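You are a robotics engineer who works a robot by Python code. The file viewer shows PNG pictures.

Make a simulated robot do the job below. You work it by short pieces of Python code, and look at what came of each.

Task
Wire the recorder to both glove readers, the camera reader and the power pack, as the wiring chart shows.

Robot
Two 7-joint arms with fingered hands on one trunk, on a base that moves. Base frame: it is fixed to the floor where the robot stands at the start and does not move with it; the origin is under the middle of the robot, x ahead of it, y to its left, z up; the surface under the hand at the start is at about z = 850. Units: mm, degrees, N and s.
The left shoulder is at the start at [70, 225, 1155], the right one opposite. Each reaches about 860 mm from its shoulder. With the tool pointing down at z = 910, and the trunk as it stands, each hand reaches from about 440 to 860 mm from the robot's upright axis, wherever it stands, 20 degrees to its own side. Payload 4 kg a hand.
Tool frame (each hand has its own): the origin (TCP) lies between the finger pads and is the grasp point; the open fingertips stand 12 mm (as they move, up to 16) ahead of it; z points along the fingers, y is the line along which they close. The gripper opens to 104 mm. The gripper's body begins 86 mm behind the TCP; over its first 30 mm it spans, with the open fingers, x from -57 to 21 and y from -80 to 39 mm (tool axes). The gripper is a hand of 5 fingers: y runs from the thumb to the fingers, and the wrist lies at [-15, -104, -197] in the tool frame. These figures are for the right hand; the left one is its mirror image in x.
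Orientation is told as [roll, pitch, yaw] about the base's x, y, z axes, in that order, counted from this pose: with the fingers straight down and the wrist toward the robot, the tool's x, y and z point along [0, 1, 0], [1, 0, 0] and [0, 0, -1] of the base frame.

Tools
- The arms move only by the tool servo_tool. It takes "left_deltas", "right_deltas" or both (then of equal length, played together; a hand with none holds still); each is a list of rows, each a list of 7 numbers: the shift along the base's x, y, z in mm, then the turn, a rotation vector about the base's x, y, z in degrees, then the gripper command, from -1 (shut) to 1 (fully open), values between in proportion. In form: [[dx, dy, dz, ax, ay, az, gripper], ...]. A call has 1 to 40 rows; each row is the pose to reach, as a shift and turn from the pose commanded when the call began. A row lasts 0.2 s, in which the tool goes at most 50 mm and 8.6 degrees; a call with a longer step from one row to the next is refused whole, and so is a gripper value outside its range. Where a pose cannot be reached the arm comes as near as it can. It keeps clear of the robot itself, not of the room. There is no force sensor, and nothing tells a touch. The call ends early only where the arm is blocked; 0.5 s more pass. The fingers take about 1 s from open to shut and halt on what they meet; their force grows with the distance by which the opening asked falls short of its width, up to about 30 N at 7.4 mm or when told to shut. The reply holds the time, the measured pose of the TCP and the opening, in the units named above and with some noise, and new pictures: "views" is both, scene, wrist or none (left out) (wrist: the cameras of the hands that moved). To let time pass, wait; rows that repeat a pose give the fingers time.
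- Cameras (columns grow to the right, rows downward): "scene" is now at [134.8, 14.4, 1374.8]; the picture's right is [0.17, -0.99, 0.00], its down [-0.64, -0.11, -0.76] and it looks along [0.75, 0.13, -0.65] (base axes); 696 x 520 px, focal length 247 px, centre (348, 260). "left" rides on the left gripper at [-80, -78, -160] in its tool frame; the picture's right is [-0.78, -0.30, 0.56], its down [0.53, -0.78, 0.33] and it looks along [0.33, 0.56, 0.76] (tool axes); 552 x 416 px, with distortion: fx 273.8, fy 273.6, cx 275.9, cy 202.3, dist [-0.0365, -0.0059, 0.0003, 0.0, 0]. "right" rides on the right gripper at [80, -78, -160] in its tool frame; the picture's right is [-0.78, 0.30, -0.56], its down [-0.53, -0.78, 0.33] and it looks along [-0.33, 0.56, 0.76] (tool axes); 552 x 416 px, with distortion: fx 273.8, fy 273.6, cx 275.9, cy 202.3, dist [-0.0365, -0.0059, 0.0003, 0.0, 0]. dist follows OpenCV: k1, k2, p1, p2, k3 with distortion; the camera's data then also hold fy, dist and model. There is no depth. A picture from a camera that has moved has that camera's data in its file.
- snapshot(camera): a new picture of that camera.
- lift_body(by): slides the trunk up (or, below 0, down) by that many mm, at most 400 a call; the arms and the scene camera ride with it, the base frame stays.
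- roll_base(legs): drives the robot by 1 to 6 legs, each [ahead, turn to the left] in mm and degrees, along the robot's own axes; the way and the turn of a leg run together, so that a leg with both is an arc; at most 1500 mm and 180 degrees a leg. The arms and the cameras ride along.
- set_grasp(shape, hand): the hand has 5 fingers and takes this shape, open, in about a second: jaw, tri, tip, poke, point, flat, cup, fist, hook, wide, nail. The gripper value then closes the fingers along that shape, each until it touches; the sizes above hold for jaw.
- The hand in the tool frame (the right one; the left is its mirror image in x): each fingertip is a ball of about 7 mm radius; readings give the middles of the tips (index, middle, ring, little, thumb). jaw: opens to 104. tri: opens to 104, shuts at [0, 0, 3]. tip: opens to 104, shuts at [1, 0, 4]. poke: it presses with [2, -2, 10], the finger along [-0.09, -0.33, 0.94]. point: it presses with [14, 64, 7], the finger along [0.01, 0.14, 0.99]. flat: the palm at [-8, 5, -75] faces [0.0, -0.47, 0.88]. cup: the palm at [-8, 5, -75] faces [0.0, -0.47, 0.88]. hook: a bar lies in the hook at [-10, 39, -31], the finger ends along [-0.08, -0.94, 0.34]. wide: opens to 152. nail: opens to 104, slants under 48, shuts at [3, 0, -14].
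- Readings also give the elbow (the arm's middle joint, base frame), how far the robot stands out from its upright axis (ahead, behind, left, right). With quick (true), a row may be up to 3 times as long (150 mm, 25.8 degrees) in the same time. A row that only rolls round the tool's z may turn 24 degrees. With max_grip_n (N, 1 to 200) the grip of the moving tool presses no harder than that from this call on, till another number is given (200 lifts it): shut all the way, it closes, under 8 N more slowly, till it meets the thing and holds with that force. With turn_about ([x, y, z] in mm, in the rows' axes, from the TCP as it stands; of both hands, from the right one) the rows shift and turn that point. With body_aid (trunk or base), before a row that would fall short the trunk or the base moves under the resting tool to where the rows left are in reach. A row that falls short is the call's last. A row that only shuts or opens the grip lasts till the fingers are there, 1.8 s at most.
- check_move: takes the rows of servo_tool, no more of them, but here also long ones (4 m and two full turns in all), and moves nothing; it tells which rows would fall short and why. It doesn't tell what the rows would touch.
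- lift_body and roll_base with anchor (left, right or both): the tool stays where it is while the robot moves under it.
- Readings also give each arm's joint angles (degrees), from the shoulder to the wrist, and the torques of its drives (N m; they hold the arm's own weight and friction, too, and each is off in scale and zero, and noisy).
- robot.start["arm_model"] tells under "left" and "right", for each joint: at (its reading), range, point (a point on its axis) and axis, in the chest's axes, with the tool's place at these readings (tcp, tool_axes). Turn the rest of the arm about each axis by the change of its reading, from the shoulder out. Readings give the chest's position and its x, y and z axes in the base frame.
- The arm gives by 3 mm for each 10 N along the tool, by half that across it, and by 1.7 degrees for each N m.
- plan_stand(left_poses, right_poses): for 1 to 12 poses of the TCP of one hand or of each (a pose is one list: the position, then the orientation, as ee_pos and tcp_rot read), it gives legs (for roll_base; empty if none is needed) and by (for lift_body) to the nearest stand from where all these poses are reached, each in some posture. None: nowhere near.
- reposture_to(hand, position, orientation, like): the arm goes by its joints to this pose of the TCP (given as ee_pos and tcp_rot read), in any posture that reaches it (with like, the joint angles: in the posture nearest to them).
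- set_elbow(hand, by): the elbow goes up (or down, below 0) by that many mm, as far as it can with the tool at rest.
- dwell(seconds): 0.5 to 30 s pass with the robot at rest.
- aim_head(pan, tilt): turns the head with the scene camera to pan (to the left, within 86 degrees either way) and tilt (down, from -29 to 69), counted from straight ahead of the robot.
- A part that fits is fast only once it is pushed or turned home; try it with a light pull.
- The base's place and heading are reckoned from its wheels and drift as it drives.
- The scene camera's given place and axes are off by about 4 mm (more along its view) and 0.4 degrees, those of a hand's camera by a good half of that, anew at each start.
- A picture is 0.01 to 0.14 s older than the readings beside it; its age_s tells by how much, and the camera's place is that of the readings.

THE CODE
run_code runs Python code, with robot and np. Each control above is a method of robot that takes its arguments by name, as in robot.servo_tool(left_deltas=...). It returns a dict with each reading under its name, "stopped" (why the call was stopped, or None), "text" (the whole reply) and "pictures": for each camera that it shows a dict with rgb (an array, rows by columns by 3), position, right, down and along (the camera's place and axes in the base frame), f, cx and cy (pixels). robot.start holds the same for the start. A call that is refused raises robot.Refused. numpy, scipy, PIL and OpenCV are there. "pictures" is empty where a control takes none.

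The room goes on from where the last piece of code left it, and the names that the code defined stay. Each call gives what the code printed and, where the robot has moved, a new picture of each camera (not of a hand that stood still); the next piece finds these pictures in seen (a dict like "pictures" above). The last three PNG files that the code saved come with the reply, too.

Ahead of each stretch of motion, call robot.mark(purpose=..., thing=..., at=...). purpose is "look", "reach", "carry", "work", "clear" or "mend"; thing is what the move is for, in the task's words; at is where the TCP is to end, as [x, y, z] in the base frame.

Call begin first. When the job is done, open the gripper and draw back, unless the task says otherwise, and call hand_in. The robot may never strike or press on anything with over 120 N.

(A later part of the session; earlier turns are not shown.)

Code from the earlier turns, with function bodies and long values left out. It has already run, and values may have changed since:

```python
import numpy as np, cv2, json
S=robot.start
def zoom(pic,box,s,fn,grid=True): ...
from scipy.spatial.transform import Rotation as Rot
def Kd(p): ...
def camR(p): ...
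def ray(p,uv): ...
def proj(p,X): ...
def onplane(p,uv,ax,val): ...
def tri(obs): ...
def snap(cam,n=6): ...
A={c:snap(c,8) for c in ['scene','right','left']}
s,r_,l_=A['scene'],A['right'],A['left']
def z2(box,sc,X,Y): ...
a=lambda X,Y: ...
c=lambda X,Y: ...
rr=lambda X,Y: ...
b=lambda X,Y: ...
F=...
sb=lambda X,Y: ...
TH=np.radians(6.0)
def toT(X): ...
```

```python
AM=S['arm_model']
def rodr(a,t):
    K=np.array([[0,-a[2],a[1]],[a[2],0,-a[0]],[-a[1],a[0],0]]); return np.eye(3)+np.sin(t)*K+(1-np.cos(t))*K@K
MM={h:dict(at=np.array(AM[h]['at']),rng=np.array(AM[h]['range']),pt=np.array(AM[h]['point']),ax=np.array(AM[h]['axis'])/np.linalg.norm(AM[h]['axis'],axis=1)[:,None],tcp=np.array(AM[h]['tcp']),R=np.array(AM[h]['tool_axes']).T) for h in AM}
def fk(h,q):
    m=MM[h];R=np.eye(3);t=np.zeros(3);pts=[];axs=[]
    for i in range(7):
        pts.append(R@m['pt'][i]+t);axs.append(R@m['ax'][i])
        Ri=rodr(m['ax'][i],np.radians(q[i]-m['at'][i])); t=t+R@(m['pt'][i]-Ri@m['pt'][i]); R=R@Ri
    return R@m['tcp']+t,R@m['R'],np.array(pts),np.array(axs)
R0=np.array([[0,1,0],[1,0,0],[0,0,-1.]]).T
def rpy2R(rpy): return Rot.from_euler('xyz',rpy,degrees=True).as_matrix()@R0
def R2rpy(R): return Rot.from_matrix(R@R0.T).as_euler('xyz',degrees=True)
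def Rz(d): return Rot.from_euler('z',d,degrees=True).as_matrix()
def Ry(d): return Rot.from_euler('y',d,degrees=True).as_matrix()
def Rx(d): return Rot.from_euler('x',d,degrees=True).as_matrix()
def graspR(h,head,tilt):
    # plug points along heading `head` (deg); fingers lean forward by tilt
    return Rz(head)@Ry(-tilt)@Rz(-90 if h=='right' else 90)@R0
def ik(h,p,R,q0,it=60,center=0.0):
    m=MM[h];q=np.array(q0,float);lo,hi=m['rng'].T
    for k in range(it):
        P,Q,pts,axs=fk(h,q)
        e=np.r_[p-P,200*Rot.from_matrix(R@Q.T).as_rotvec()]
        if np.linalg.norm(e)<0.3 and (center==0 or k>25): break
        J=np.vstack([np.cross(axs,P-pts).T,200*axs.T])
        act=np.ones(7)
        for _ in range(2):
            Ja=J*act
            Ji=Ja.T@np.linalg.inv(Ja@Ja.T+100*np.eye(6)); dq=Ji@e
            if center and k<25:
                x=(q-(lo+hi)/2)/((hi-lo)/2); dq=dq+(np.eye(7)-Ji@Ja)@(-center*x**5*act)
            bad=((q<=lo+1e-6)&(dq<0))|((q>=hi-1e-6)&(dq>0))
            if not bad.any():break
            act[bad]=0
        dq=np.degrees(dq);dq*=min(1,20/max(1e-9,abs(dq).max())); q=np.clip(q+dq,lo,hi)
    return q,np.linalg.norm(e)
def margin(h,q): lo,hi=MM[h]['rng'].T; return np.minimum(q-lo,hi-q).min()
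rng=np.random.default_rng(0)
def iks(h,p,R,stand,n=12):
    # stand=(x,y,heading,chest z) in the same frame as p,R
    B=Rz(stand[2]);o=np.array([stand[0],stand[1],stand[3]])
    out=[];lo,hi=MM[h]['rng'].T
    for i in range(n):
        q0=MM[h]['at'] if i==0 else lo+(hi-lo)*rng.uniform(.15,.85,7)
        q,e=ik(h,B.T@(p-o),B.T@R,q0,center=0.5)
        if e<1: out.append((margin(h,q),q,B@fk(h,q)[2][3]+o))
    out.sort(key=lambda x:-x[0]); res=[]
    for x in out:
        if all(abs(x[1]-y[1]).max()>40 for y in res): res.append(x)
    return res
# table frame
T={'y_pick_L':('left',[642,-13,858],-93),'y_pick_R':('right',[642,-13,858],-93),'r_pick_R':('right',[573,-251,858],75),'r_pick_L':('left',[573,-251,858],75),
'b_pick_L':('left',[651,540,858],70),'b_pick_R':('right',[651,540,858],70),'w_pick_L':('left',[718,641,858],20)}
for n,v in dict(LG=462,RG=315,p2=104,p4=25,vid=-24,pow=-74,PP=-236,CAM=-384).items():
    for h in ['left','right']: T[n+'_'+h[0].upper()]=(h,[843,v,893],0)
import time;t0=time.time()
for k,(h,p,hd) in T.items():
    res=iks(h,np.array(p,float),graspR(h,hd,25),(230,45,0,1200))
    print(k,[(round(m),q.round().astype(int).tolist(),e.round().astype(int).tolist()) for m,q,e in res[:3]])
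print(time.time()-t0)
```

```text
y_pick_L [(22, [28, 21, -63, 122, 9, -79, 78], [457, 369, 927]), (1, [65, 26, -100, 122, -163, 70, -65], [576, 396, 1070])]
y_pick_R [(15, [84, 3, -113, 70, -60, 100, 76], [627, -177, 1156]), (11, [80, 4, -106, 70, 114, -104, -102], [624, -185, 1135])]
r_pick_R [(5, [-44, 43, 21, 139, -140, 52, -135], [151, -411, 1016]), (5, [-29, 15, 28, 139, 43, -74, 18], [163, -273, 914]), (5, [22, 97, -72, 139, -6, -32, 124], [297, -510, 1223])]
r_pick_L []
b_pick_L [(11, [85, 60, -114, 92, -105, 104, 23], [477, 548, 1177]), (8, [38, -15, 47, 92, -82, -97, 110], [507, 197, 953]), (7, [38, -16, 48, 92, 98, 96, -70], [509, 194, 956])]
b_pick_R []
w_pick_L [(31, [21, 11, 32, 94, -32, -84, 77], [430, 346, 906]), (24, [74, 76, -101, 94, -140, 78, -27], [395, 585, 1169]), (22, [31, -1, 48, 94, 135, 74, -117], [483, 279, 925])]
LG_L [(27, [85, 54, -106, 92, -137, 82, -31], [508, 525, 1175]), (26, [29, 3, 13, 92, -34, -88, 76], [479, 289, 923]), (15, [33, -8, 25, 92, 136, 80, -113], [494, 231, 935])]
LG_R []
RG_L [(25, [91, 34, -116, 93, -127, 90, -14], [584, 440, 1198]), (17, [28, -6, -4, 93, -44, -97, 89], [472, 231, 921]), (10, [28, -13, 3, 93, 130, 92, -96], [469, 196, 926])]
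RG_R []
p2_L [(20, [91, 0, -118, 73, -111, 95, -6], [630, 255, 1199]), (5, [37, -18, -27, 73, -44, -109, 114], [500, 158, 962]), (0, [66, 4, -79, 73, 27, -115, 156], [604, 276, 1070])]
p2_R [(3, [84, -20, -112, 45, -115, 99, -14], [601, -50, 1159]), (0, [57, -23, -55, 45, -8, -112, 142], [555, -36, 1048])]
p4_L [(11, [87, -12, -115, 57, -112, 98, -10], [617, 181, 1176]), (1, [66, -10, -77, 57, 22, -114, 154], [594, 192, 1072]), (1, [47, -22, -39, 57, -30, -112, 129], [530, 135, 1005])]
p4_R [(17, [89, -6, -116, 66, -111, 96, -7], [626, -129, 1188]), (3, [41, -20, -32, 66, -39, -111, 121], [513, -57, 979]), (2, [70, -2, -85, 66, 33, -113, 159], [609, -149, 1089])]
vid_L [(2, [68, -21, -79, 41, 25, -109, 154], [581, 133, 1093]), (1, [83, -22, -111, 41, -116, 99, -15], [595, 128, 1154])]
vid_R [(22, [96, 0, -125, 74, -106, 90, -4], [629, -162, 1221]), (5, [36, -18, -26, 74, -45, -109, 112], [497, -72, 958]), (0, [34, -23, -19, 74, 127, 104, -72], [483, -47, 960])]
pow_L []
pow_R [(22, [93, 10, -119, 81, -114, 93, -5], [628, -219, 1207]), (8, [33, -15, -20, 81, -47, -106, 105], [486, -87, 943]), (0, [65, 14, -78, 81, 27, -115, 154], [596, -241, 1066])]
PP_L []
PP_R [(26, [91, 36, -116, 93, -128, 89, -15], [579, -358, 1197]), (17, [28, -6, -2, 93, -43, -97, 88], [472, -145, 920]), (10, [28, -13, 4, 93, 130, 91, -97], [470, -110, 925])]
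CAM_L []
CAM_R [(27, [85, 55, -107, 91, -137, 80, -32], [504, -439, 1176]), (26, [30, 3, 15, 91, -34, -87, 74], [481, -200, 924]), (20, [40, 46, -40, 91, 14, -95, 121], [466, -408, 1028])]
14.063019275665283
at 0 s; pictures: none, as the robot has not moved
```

```python
LOG=[]
def show(r,hs=('right','left')):
    print('t',r.get('time'),'stopped',r.get('stopped'),'base',r.get('robot x, y, heading'),'chest',r.get('chest position'))
    for h in hs:
        if h+'_ee_pos' in r: print(h,r[h+'_ee_pos'],r[h+'_tcp_rot'],'gap',r[h+'_finger_gap'],'q',r[h+'_joint angles'],'elb',r[h+'_elbow'],'\n   tips',r[h+'_fingertips'],'tq',r[h+'_joint torques'])
robot.mark(purpose='reach',thing='yellow lead',at=[640,54,858])
r=robot.set_grasp(shape='tip',hand='right'); show(r,['right'])
r=robot.roll_base(legs=[[240,6]],anchor='right'); show(r); print(r['text'])
LAST=r
```

```text
t 0.9 stopped None base [1.8, 0.5, -0.1] chest [0.2, 0.7, 1154.3]
right [616.4, -25.5, 1165.8] [0.0, 0.0, 0.0] gap 103.3 q [104.3, 15.5, -73.1, 78.5, -113.6, 95.3, -121.4] elb [381.6, -293.4, 1239.0] 
   tips [[0.5, 57.8, 2.6], [-9.3, -3.7, -43.4], [-24.5, -6.7, -49.3], [-35.9, -9.3, -54.5], [0.2, -57.9, 2.3]] tq [19.05, 0.96, 6.09, 0.83, -0.51, -0.49, -0.21]
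t 6.4 stopped None base [238.5, 7.4, 6.3] chest [241.4, 10.1, 1154.5]
right [616.6, -26.6, 1166.1] [-0.3, 0.1, 0.3] gap 104.1 q [112.7, 28.9, -65.0, 127.4, -88.7, 115.5, -79.2] elb [619.4, -320.1, 1279.4] 
   tips [[0.8, 57.2, 1.7], [-9.3, -3.8, -47.2], [-24.8, -7.4, -55.3], [-36.7, -8.0, -61.9], [-0.1, -59.8, 1.8]] tq [13.15, 0.48, 4.66, -2.23, -0.58, 0.01, -0.24]
left [668.9, 471.0, 1150.6] [-0.1, 0.1, 6.3] gap 103.7 q [59.9, 63.0, -9.6, 107.6, 69.8, -111.3, 21.5] elb [393.6, 547.5, 1096.3] 
   tips [[-6.1, 58.1, 3.1], [11.7, 59.1, 4.3], [27.5, 59.8, -0.3], [42.9, 57.0, -18.6], [-0.1, -59.5, 1.7]] tq [11.76, 5.35, 4.97, 0.19, -0.29, 0.75, -0.02]
time: 6.4
left_ee_pos: [668.9, 471.0, 1150.6]
left_tcp_rot: [-0.1, 0.1, 6.3]
left_finger_gap: 103.7
left_shape: jaw
left_fingertips: [[-6.1, 58.1, 3.1], [11.7, 59.1, 4.3], [27.5, 59.8, -0.3], [42.9, 57.0, -18.6], [-0.1, -59.5, 1.7]]
left_joint angles: [59.9, 63.0, -9.6, 107.6, 69.8, -111.3, 21.5]
left_joint torques: [11.76, 5.35, 4.97, 0.19, -0.29, 0.75, -0.02]
left_elbow: [393.6, 547.5, 1096.3]
right_ee_pos: [616.6, -26.6, 1166.1]
right_tcp_rot: [-0.3, 0.1, 0.3]
right_finger_gap: 104.1
right_shape: tip
right_fingertips: [[0.8, 57.2, 1.7], [-9.3, -3.8, -47.2], [-24.8, -7.4, -55.3], [-36.7, -8.0, -61.9], [-0.1, -59.8, 1.8]]
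right_joint angles: [112.7, 28.9, -65.0, 127.4, -88.7, 115.5, -79.2]
right_joint torques: [13.15, 0.48, 4.66, -2.23, -0.58, 0.01, -0.24]
right_elbow: [619.4, -320.1, 1279.4]
trunk travel left (down, up): [-650.0, 290.0]
robot x, y, heading: [238.5, 7.4, 6.3]
stands out: [551.0, 270.0, 594.0, 441.0]
chest position: [241.4, 10.1, 1154.5]
chest axes: [[0.9941, 0.1084, -0.0002], [-0.1084, 0.9941, 0.0001], [0.0002, 0.0, 1.0]]
head pan, tilt: [9.5, 40.4]
at 6 s; pictures: scene, left
```

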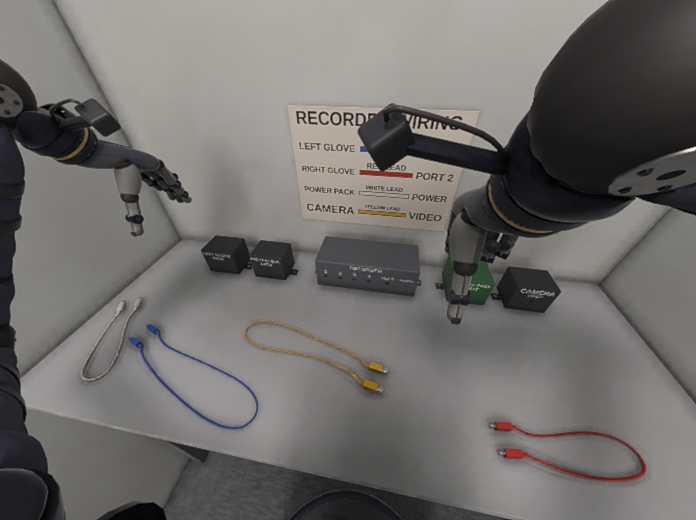

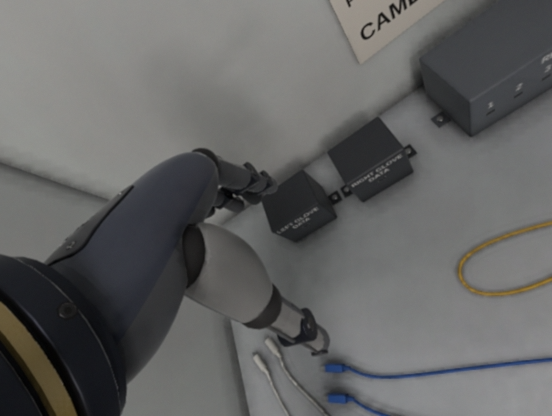

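```python
B={c:snap(c,6) for c in ['scene','right','left']}
for c in B: print(c,B[c]['position'],B[c]['sd'],B[c]['right'],B[c]['down'],B[c]['along'])
zoom(B['scene'],(305,230,430,400),7,'a.png')
zoom(B['right'],(0,0,552,416),2,'b.png')
zoom(B['left'],(240,325,370,416),9,'c.png')
```

```text
scene [ 373.9   38.8 1374.9] [0. 0. 0.] [ 0.271 -0.963 -0.   ] [-0.624 -0.176 -0.761] [ 0.733  0.207 -0.648]
right [ 539.2   55.5 1325.7] [0. 0. 0.] [ 0.298 -0.774  0.559] [-0.776 -0.537 -0.33 ] [ 0.556 -0.335 -0.761]
left [ 600.9  384.  1309.1] [0. 0. 0.] [-0.212 -0.804 -0.556] [-0.831  0.448 -0.331] [ 0.515  0.392 -0.763]
at 6 s; pictures: a.png, b.png, c.png
```

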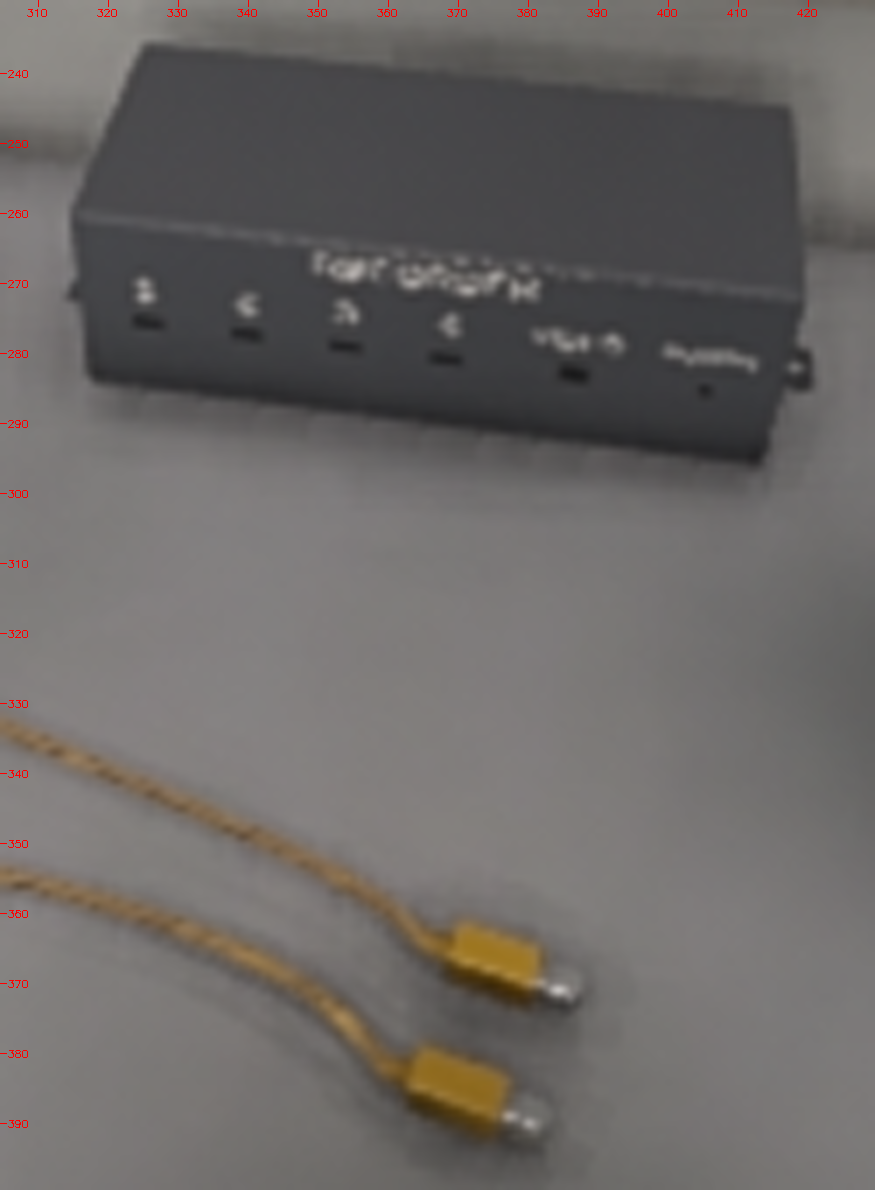

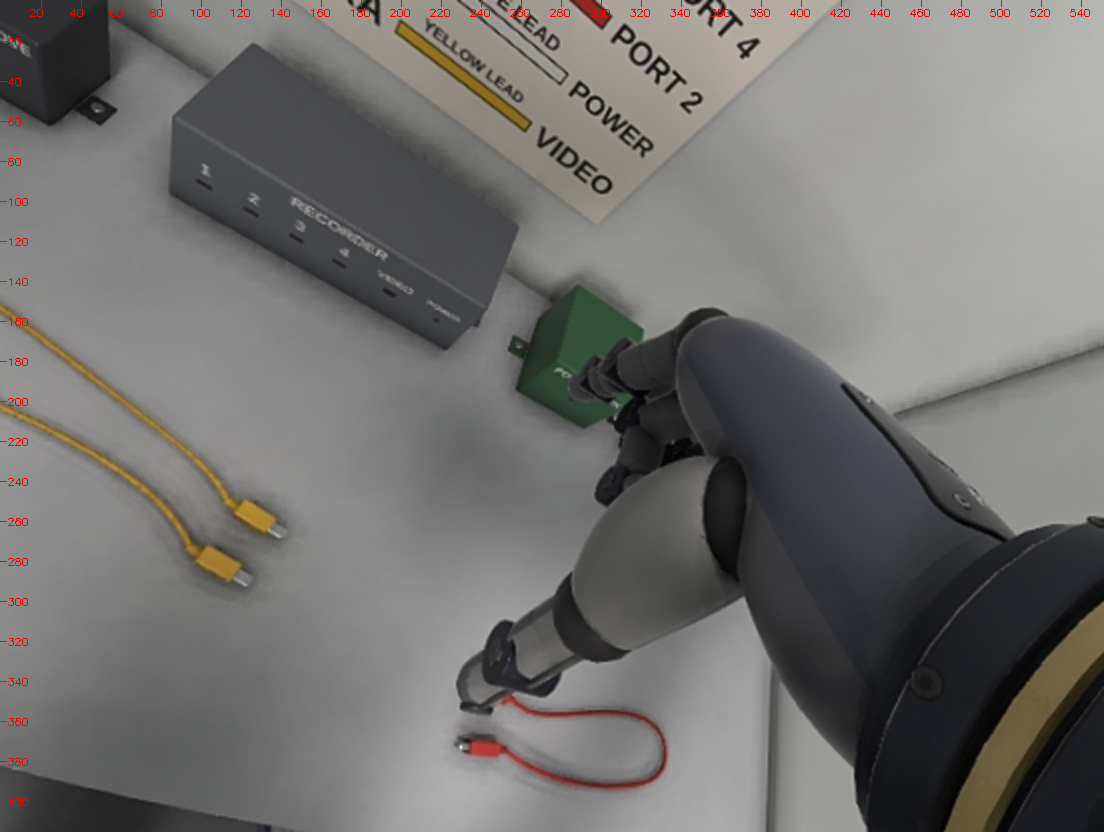

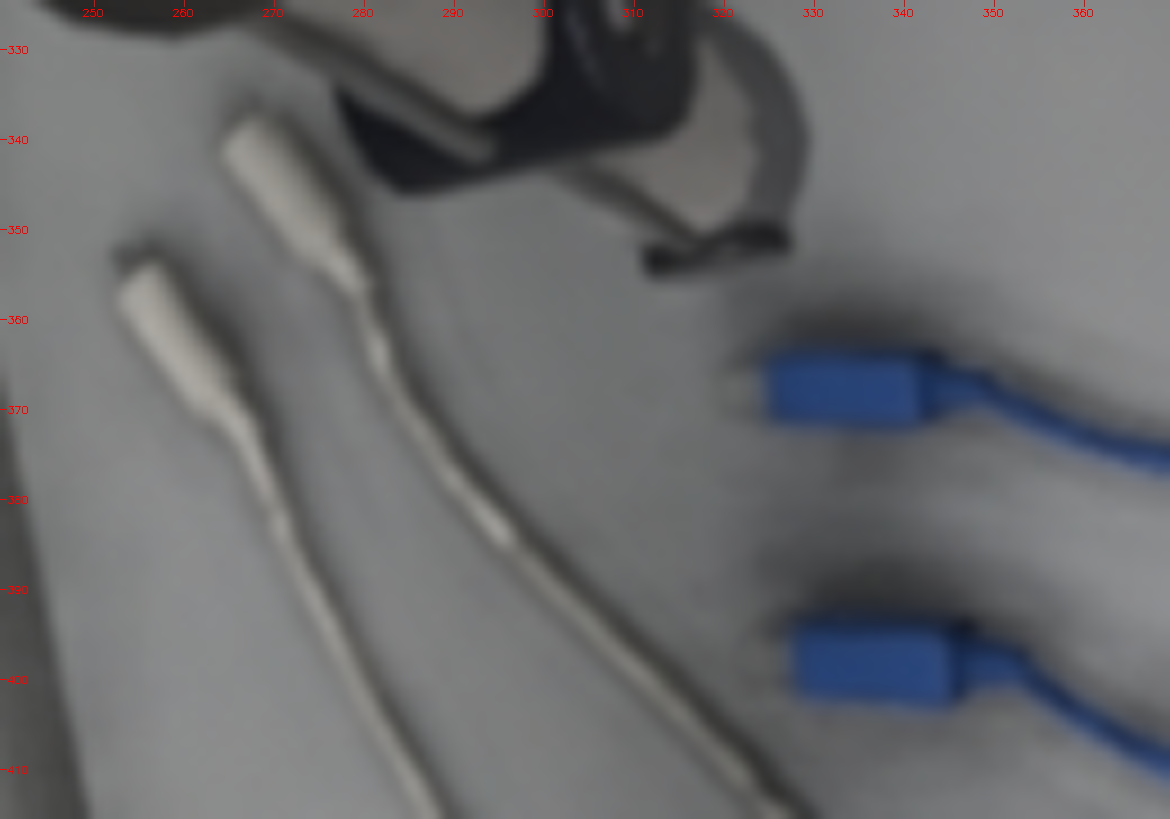

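```python
def meas(r,h): return np.array(r[h+'_ee_pos'],float),rpy2R(r[h+'_tcp_rot'])
MOUNT={}
for h in ['left','right']:
    p,R=meas(S,h); MOUNT[h]=(R.T@(A[h]['position']-p),R.T@camR(A[h])); print(h,MOUNT[h])
    p,R=meas(LAST,h); print(R.T@(B[h]['position']-p),np.degrees(Rot.from_matrix(MOUNT[h][1].T@R.T@camR(B[h])).as_rotvec()))
def vcam(h,p,R):
    q={k:A[h][k] for k in ['f','fy','cx','cy','dist']}; C=R@MOUNT[h][1]
    q.update(position=p+R@MOUNT[h][0],right=C[:,0],down=C[:,1],along=C[:,2]); return q
CMD={h:meas(LAST,h) for h in ['left','right']}; GR={'left':1.0,'right':1.0}
def g_of(mm): return float(np.clip(2*mm/104-1,-1,1))
from scipy.interpolate import PchipInterpolator
def mkrows(h,wps,v=38,w=7.5,n=None,ease=True,minrows=2):
    # wps: list of (p,R,g); a flowing path from the commanded pose through them
    p0,Rs=CMD[h]; P=[np.zeros(3)];RV=[np.zeros(3)];G=[GR[h]];L=[0.]
    pp,Rp=p0,Rs
    for p,R,g in wps:
        p=np.array(p,float); R=Rp if R is None else R; g=G[-1] if g is None else g
        rv=np.degrees(Rot.from_matrix(R@Rs.T).as_rotvec())
        a=np.linalg.norm(rv)
        if a>90:
            alt=rv*(a-360)/a
            if np.linalg.norm(alt-RV[-1])<np.linalg.norm(rv-RV[-1]): rv=alt
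        L.append(L[-1]+max(np.linalg.norm(p-pp)/v,np.degrees(Rot.from_matrix(R@Rp.T).magnitude())/w,1e-3))
        P.append(p-p0);RV.append(rv);G.append(g);pp,Rp=p,R
    f=PchipInterpolator(L,np.c_[P,RV,G])
    N=n or max(minrows,int(np.ceil(L[-1]+(1.5 if ease else 0))))
    while True:
        t=(np.arange(N)+.5); sp=np.minimum(1,np.minimum(t,N-t)/1.6) if ease else np.ones(N)
        u=np.cumsum(sp)/sp.sum()*L[-1]; rows=f(np.minimum(u,L[-1])); rows[:,6]=np.clip(rows[:,6],-1,1)
        full=np.vstack([np.zeros(7),rows]); rr=Rot.from_rotvec(np.radians(full[:,3:6]))
        if np.linalg.norm(np.diff(full[:,:3],axis=0),axis=1).max()<49 and np.degrees((rr[1:]*rr[:-1].inv()).magnitude()).max()<8.5: break
        N+=1
    return rows,(pp,Rp),G[-1]
def chk(h,wps,**k):
    rows,_,_=mkrows(h,wps,**k); r=robot.check_move(**{h+'_deltas':rows.tolist()}); print(len(rows),'rows:',r['text']); return r
def go(right=None,left=None,quiet=False,views=None,max_grip_n=None,hold=0,**k):
    global LAST
    W={h:w for h,w in (('right',right),('left',left)) if w}
    out={h:mkrows(h,w,**k) for h,w in W.items()}
    N=max(len(o[0]) for o in out.values())
    k2=dict(k);k2['n']=N
    out={h:mkrows(h,w,**k2) for h,w in W.items()}
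    N=max(len(o[0]) for o in out.values())+hold
    args={h+'_deltas':np.vstack([o[0]]+[o[0][-1:]]*(N-len(o[0]))).tolist() for h,o in out.items()}
    if max_grip_n: args['max_grip_n']=max_grip_n
    if views: args['views']=views
    r=robot.servo_tool(**args); LAST=r
    for h,o in out.items(): CMD[h]=o[1];GR[h]=o[2]
    LOG.append(({h:CMD[h] for h in CMD},{k:v for k,v in r.items() if k!='pictures'}))
    if r['stopped']: print('STOPPED',r['stopped'],r['text'][:600])
    for h in out:
        p,R=meas(r,h); e=p-CMD[h][0]; er=np.degrees(Rot.from_matrix(R@CMD[h][1].T).as_rotvec())
        if not quiet or np.linalg.norm(e)>4: print(h,'t',r['time'],'pos',p,'err',e.round(1),er.round(2),'gap',r[h+'_finger_gap'],'q',np.round(r[h+'_joint angles']).astype(int),'elb',np.round(r[h+'_elbow']).astype(int))
    return r
bb=lambda X,Y:z2((305,230),7,X,Y)
for uv in [bb(458,932),bb(540,962),bb(415,1058),bb(508,1088)]: print(onplane(B['scene'],uv,2,861))
for uv in [z2((70,170),5,262,400),z2((70,170),5,338,445),z2((70,170),5,168,514),z2((70,170),5,250,562)]: print(onplane(A['right'],uv,2,861))
W1=(np.array([645,15,975.]),graspR('right',46,15),g_of(50))
W2=(np.array([640,60,905.]),graspR('right',-87,28),g_of(38))
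for W in (W1,W2):
    vc=vcam('right',W[0],W[1]); print(vc['position'],proj(vc,[[854,65,893],[843,193,893],[892,-292,893],[640,54,858],[600,57,858]]).round())
chk('right',[W1,W2])
```

```text
left (array([ -81.537,  -78.658, -158.2  ]), array([[-0.777,  0.532,  0.336],
       [-0.293, -0.779,  0.555],
       [ 0.557,  0.333,  0.761]]))
[ -79.289  -77.413 -158.227] [0.11  0.054 0.287]
right (array([  81.8,  -78.6, -159.6]), array([[-0.776, -0.534, -0.335],
       [ 0.295, -0.777,  0.556],
       [-0.557,  0.333,  0.761]]))
[  81.668  -77.248 -159.895] [-0.03  -0.068  0.179]
[638.705  64.271 861.   ]
[636.196  38.306 861.   ]
[597.956  68.494 861.   ]
[596.963  40.823 861.   ]
[641.022  62.298 861.   ]
[639.34   36.566 861.   ]
[601.146  66.127 861.   ]
[598.918  39.932 861.   ]
[ 614.652   96.723 1150.333] [[135. 118.]
 [-10. 142.]
 [348.  85.]
 [202. 306.]
 [213. 349.]]
[ 718.351   66.812 1084.321] [[ 163.  525.]
 [ 281.  229.]
 [2981. -499.]
 [ 260.  272.]
 [ 279.  235.]]
26 rows: every row is in reach
right fingertips at the last pose, as now bent (base frame): [[583.0, 56.0, 904.0], [643.0, 91.0, 943.0], [645.0, 109.0, 942.0], [646.0, 122.0, 943.0], [701.0, 62.0, 904.0]]
at 6 s; pictures: scene
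```

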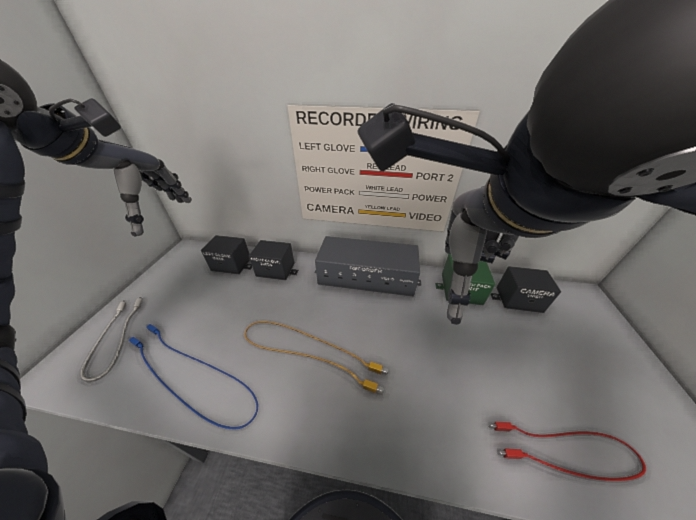

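```python
robot.mark(purpose='reach',thing='yellow lead, recorder-end plug',at=[639,52,858])
W1=(np.array([640,25,965.]),graspR('right',35,20),g_of(50))
r=go(right=[W1]); show(r,['right'])
V=[]
def view(c,n=5):
    q=snap(c,n); q['cam']=c; q['rd']={k:v for k,v in LAST.items() if k!='pictures'}; q['cmd']=dict(CMD); q['id']=len(V); V.append(q); return q
q=view('right')
p,R=meas(r,'right'); print(R.T@(q['position']-p),np.degrees(Rot.from_matrix(MOUNT['right'][1].T@R.T@camR(q)).as_rotvec()))
p,R=CMD['right']; print(R.T@(q['position']-p),np.degrees(Rot.from_matrix(MOUNT['right'][1].T@R.T@camR(q)).as_rotvec()))
zoom(q,(0,20,280,240),5,'a.png')
```

```text
right t 8.9 pos [640.2  25.6 963.7] err [ 0.2  0.6 -1.3] [ 0.06 -0.08 -0.2 ] gap 47.9 q [ 115    5 -110  126  -97   99    6] elb [ 635 -182 1289]
t 8.9 stopped None base [238.4, 7.4, 6.3] chest [241.2, 10.3, 1154.0]
right [640.2, 25.6, 963.7] [20.1, 0.0, -55.2] gap 47.9 q [115.2, 4.7, -110.2, 126.5, -97.3, 98.6, 5.9] elb [635.0, -181.6, 1288.7] 
   tips [[-0.3, 30.2, 4.1], [-9.3, -3.8, -47.2], [-24.8, -7.4, -55.3], [-36.7, -8.0, -61.9], [-0.3, -31.4, 3.2]] tq [14.09, 2.85, 4.79, 0.41, -0.18, 0.66, -0.21]
[  81.975  -78.131 -159.546] [-0.03  -0.02  -0.077]
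[  81.985  -78.43  -158.2  ] [-0.052  0.001  0.145]
at 9 s; pictures: scene, right, a.png
```

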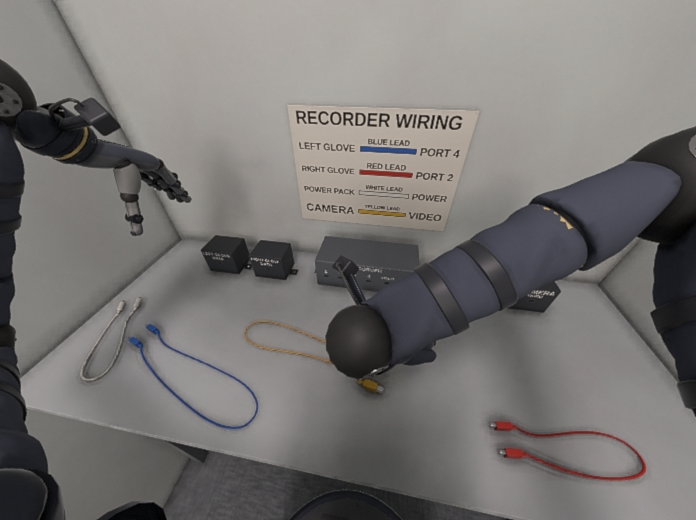

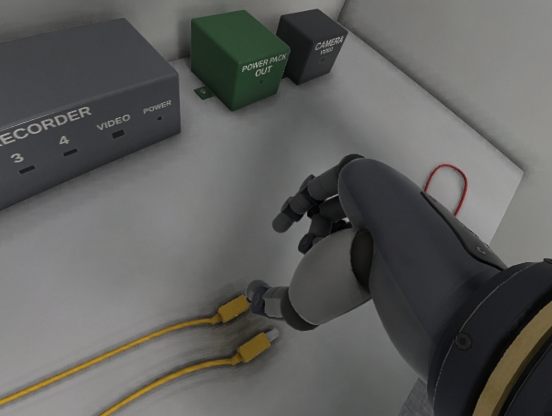

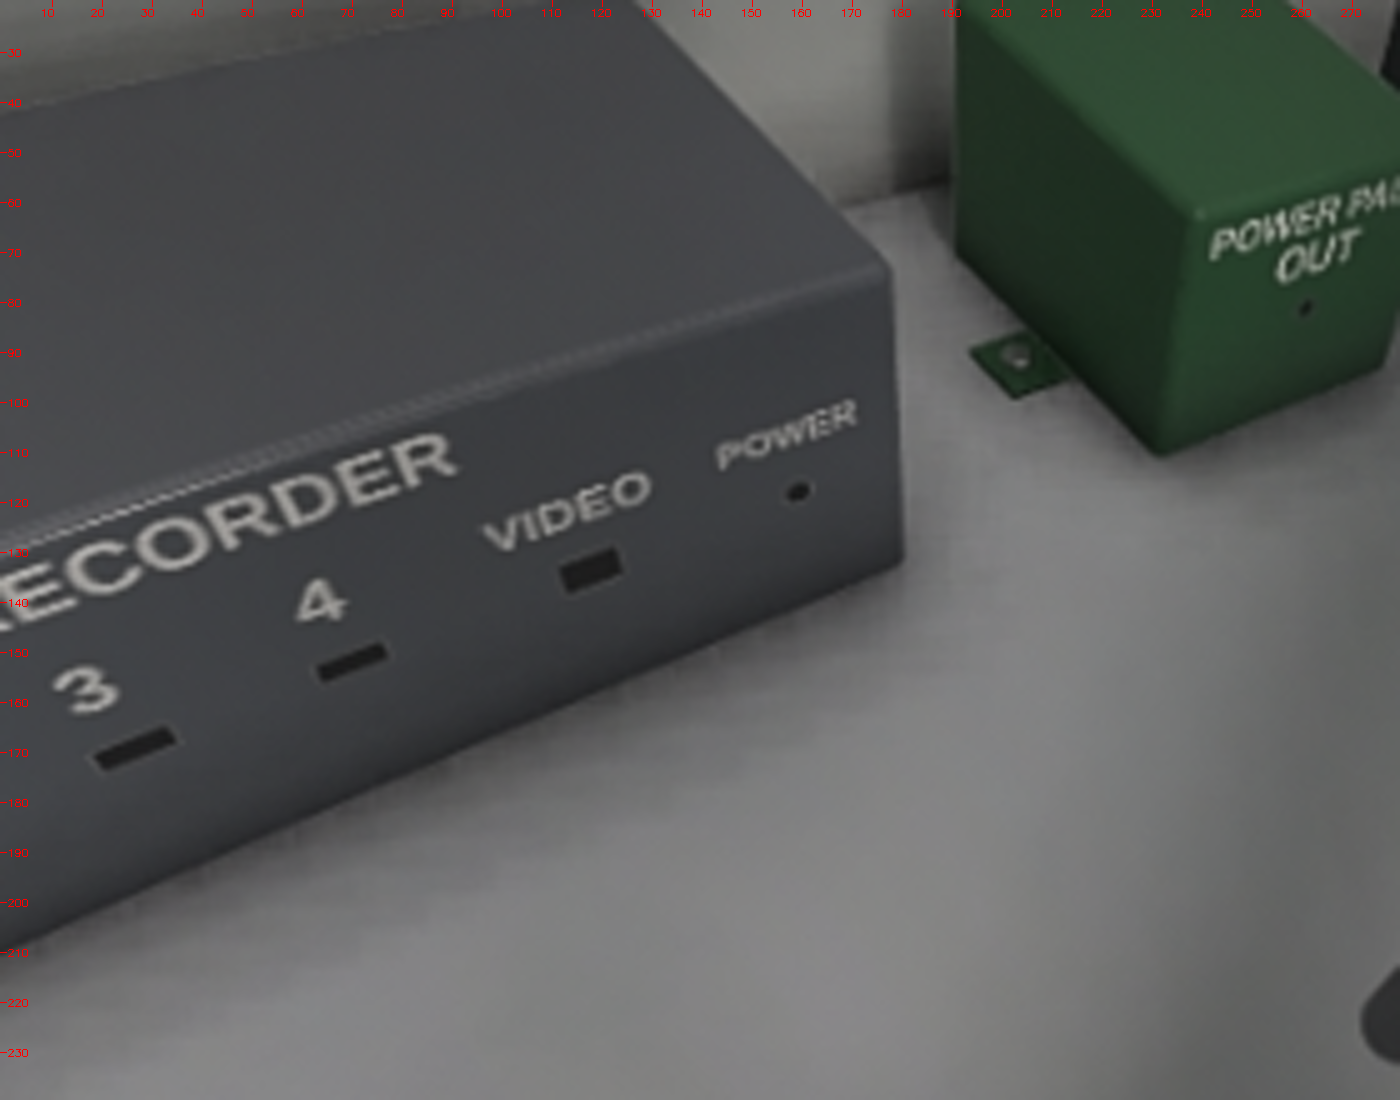

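```python
W2=(np.array([640,56,895.]),graspR('right',-94,28),g_of(32))
r=go(right=[W2]); show(r,['right'])
q=view('right')
p,R=meas(r,'right'); print(R.T@(q['position']-p),np.degrees(Rot.from_matrix(MOUNT['right'][1].T@R.T@camR(q)).as_rotvec()))
zoom(q,(200,170,350,320),8,'a.png')
zoom(V[0],(205,280,295,375),10,'b.png')
```

```text
right t 13.2 pos [639.5  57.  896.4] err [-0.5  1.   1.4] [-0.19  0.11 -0.3 ] gap 34.7 q [  84   -3 -100   66  -57  110   92] elb [ 656 -133 1123]
t 13.2 stopped None base [238.4, 7.4, 6.3] chest [241.6, 10.4, 1158.3]
right [639.5, 57.0, 896.4] [28.2, -0.1, 175.7] gap 34.7 q [84.4, -2.9, -99.9, 65.6, -57.3, 109.7, 91.9] elb [656.4, -133.1, 1123.1] 
   tips [[0.5, 22.6, 4.4], [-9.3, -3.8, -47.2], [-24.9, -7.8, -55.9], [-36.9, -8.6, -62.2], [0.5, -24.0, 3.2]] tq [18.52, 0.03, 5.91, 1.78, 0.74, 0.36, -0.19]
[  79.014  -78.697 -159.082] [-0.091  0.007 -0.115]
at 13 s; pictures: scene, right, a.png, b.png
```

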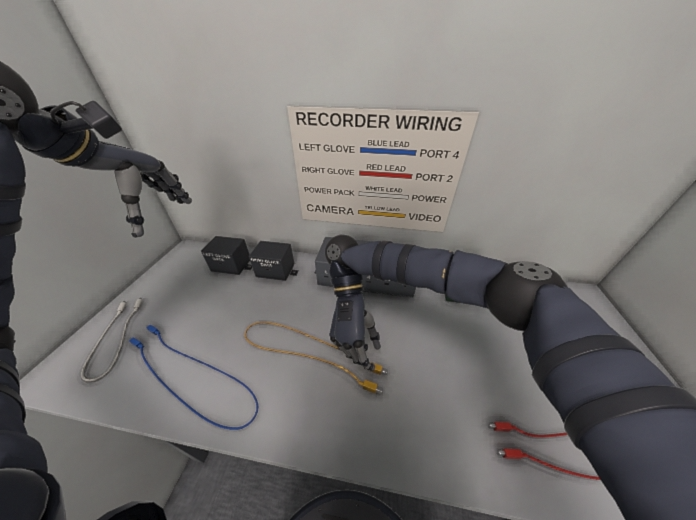

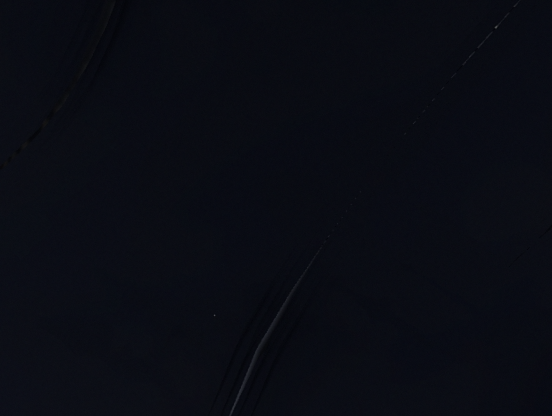

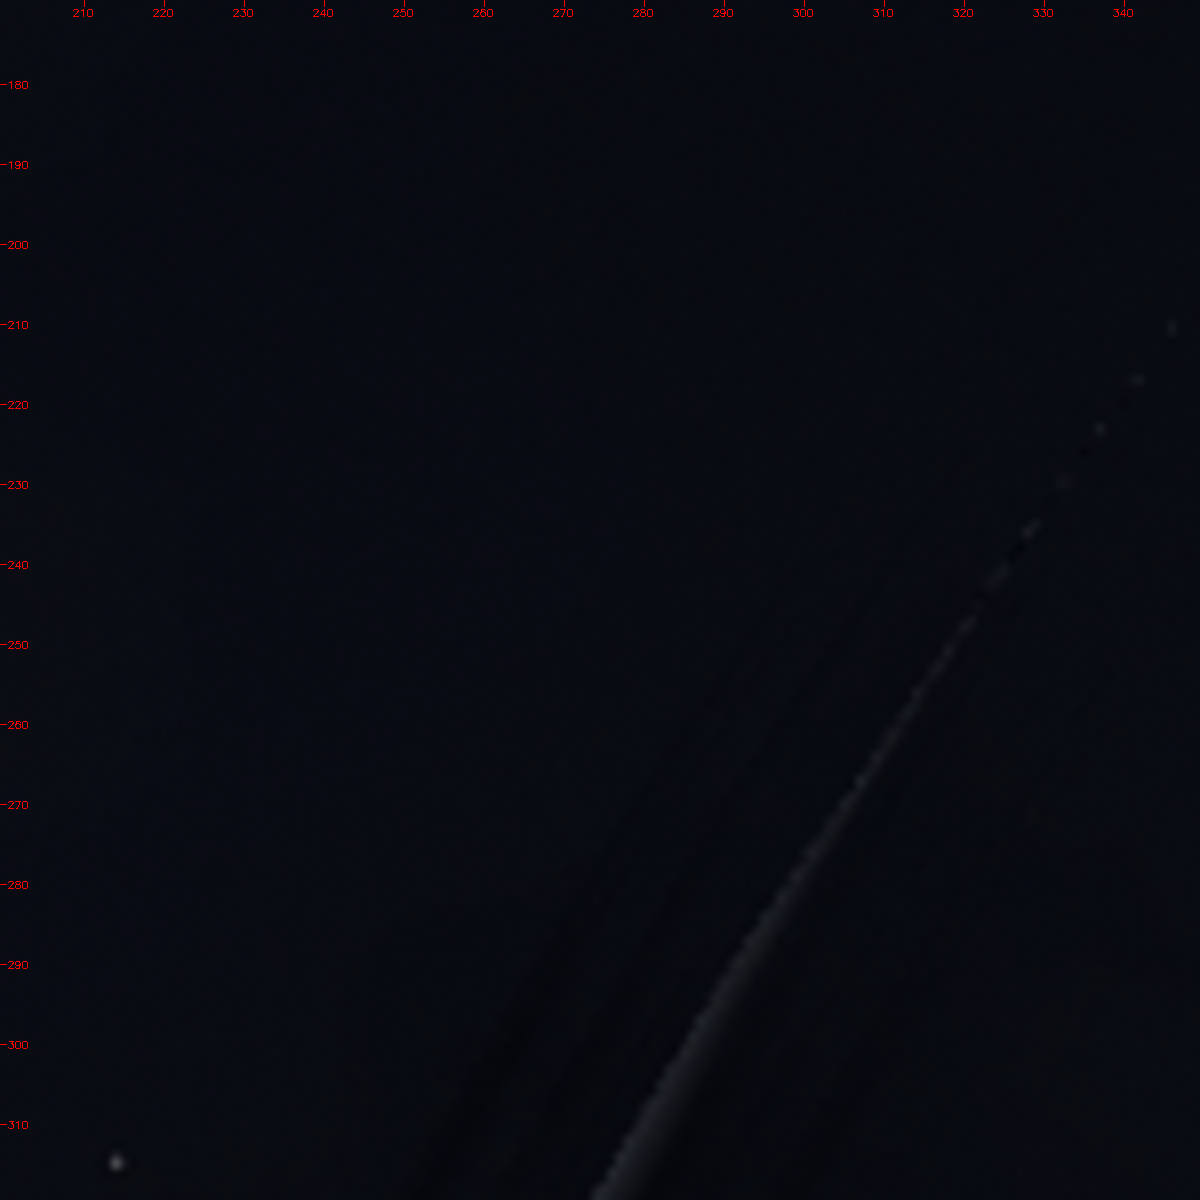

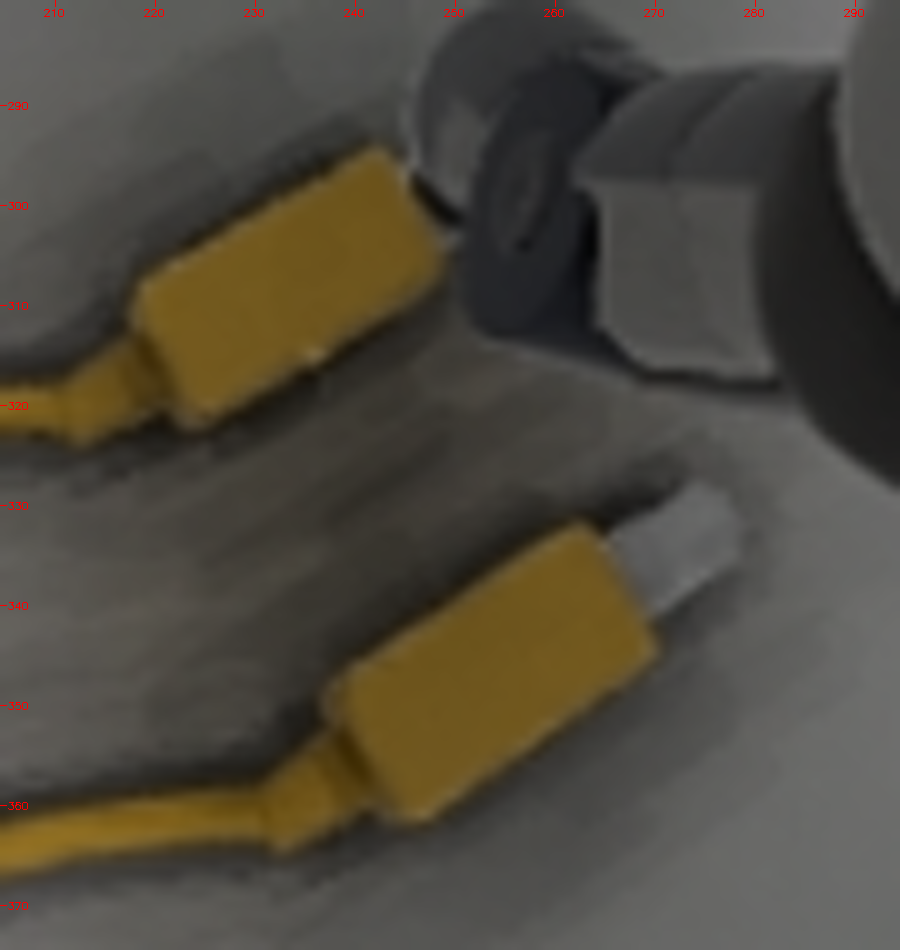

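```python
def blob(p,uv,rad=6,ch=None):
    im=p['rgbf'].mean(2) if ch is None else p['rgbf'][...,ch]
    x,y=int(round(uv[0])),int(round(uv[1]))
    w=im[max(0,y-rad):y+rad+1,max(0,x-rad):x+rad+1]; x0,y0=max(0,x-rad),max(0,y-rad)
    bg=np.median(w); d=np.clip(bg-w,0,None); d=np.clip(d-0.25*d.max(),0,None)
    from scipy.ndimage import label
    lb,n=label(d>0); k=lb[np.unravel_index(d.argmax(),d.shape)]; d=d*(lb==k)
    yy,xx=np.mgrid[:w.shape[0],:w.shape[1]]
    return np.array([x0+(d*xx).sum()/d.sum(),y0+(d*yy).sum()/d.sum()])
def camclear(h,q):
    P,R,pts,axs=fk(h,q); c=P+R@MOUNT[h][0]; w=pts[5]; a=-axs[4]*np.sign(axs[4]@(w-pts[3]))
    t=(c-w)@a; return np.linalg.norm(c-w-max(t,0)*a), (c-w-max(t,0)*a)@R[:,2]
q=np.array(LAST['right_joint angles']); print('now',camclear('right',q))
def family(h,p,R,stand,q0):
    Bm=Rz(stand[2]);o=np.array([stand[0],stand[1],stand[3]]); pc,Rc=Bm.T@(p-o),Bm.T@R
    q0,e=ik(h,pc,Rc,q0,it=200); out=[]
    if e>1: return out
    for sg in (-1,1):
        q=q0.copy();prev=None
        for i in range(14):
            P,Q,pts,axs=fk(h,q);J=np.vstack([np.cross(axs,P-pts).T,200*axs.T]);n=np.linalg.svd(J)[2][-1]
            n=n*sg*np.sign(n[2]) if prev is None else n*np.sign(n@prev); prev=n
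            if i or sg>0: out.append((q.copy(),Bm@pts[3]+o))
            q2,e=ik(h,pc,Rc,q+n*20)
            if e>1 or abs(q2-q).max()<2:break
            q=q2
    return sorted(out,key=lambda x:x[1][2])
for cz in (1158,1250,1330):
    print(cz)
    for qq,e in family('right',np.array([639,54,860.]),graspR('right',-94,28),(241.5,10.4,6.2,cz),q): print('  ',qq.round(),e.round(),np.round(camclear('right',qq)))
```

```text
now (np.float64(10.386188173150963), np.float64(6.956392973991122))
1158
   [ 74.  -3. -90.  64. -71. 115.  93.] [ 645. -137. 1066.] [ 3. -1.]
   [  81.   -3. -102.   64.  -60.  107.   89.] [ 653. -132. 1104.] [15. 13.]
   [  88.   -6. -114.   64.  -49.  101.   85.] [ 654. -120. 1141.] [29. 28.]
   [  95.   -9. -126.   64.  -37.   95.   79.] [ 648. -101. 1175.] [42. 42.]
   [ 101.  -14. -137.   64.  -25.   91.   72.] [ 636.  -77. 1203.] [54. 54.]
   [ 105.  -20. -147.   64.  -15.   89.   65.] [ 621.  -53. 1221.] [64. 61.]
1250
   [ 61.  -7. -84.  52. -90. 115.  84.] [ 612. -118. 1092.] [13.  8.]
   [ 66.  -6. -95.  52. -79. 109.  83.] [ 624. -117. 1116.] [18. 17.]
   [  72.   -8. -107.   52.  -67.  103.   81.] [ 634. -110. 1145.] [29. 29.]
   [  78.  -10. -120.   52.  -54.   97.   78.] [ 638.  -97. 1174.] [41. 41.]
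   [  83.  -14. -132.   52.  -41.   92.   73.] [ 636.  -79. 1200.] [52. 51.]
   [  88.  -18. -144.   52.  -28.   88.   68.] [ 629.  -58. 1221.] [62. 60.]
   [  89.  -20. -147.   52.  -25.   88.   66.] [ 626.  -51. 1226.] [64. 61.]
1330
   [  48.  -16.  -63.   32. -124.  115.   67.] [ 561.  -71. 1130.] [40. 25.]
   [  51.  -15.  -72.   32. -114.  113.   69.] [ 569.  -75. 1137.] [38. 27.]
   [  55.  -15.  -85.   32. -100.  109.   70.] [ 580.  -77. 1150.] [38. 32.]
   [ 59. -15. -98.  32. -86. 105.  70.] [ 589.  -75. 1164.] [41. 37.]
   [  62.  -16. -111.   32.  -72.  101.   69.] [ 596.  -70. 1179.] [46. 44.]
   [  66.  -17. -124.   32.  -58.   97.   67.] [ 600.  -62. 1194.] [52. 50.]
   [  69.  -20. -138.   32.  -44.   94.   65.] [ 600.  -51. 1208.] [59. 56.]
   [  71.  -22. -147.   32.  -34.   92.   63.] [ 599.  -42. 1216.] [63. 59.]
at 13 s; pictures: none, as the robot has not moved
```

```python
robot.mark(purpose='look',thing='yellow lead, recorder-end plug',at=[640,56,895])
r=robot.set_elbow(hand='right',by=85); LAST=r; show(r,['right']); print(camclear('right',np.array(r['right_joint angles'])))
V.pop()
q=view('right')
p,R=meas(r,'right'); print(R.T@(q['position']-p),np.degrees(Rot.from_matrix(MOUNT['right'][1].T@R.T@camR(q)).as_rotvec()))
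zoom(q,(200,170,350,320),8,'a.png')
zoom(q,(0,0,552,416),2,'b.png')
```

```text
t 14.4 stopped None base [238.4, 7.4, 6.3] chest [241.3, 10.9, 1153.0]
right [639.5, 57.1, 896.3] [28.3, 0.0, 175.8] gap 34.7 q [101.3, -10.1, -127.3, 65.8, -31.5, 96.5, 78.0] elb [641.1, -98.8, 1206.5] 
   tips [[0.5, 22.6, 4.4], [-9.3, -3.8, -47.2], [-24.9, -7.8, -55.9], [-36.9, -8.6, -62.2], [0.5, -24.0, 3.2]] tq [17.29, 2.72, 4.7, -0.79, 0.46, 0.64, -0.2]
(np.float64(41.08600708684154), np.float64(40.98182285321734))
[  79.178  -78.902 -158.849] [-0.053  0.102 -0.156]
at 14 s; pictures: scene, a.png, b.png
```

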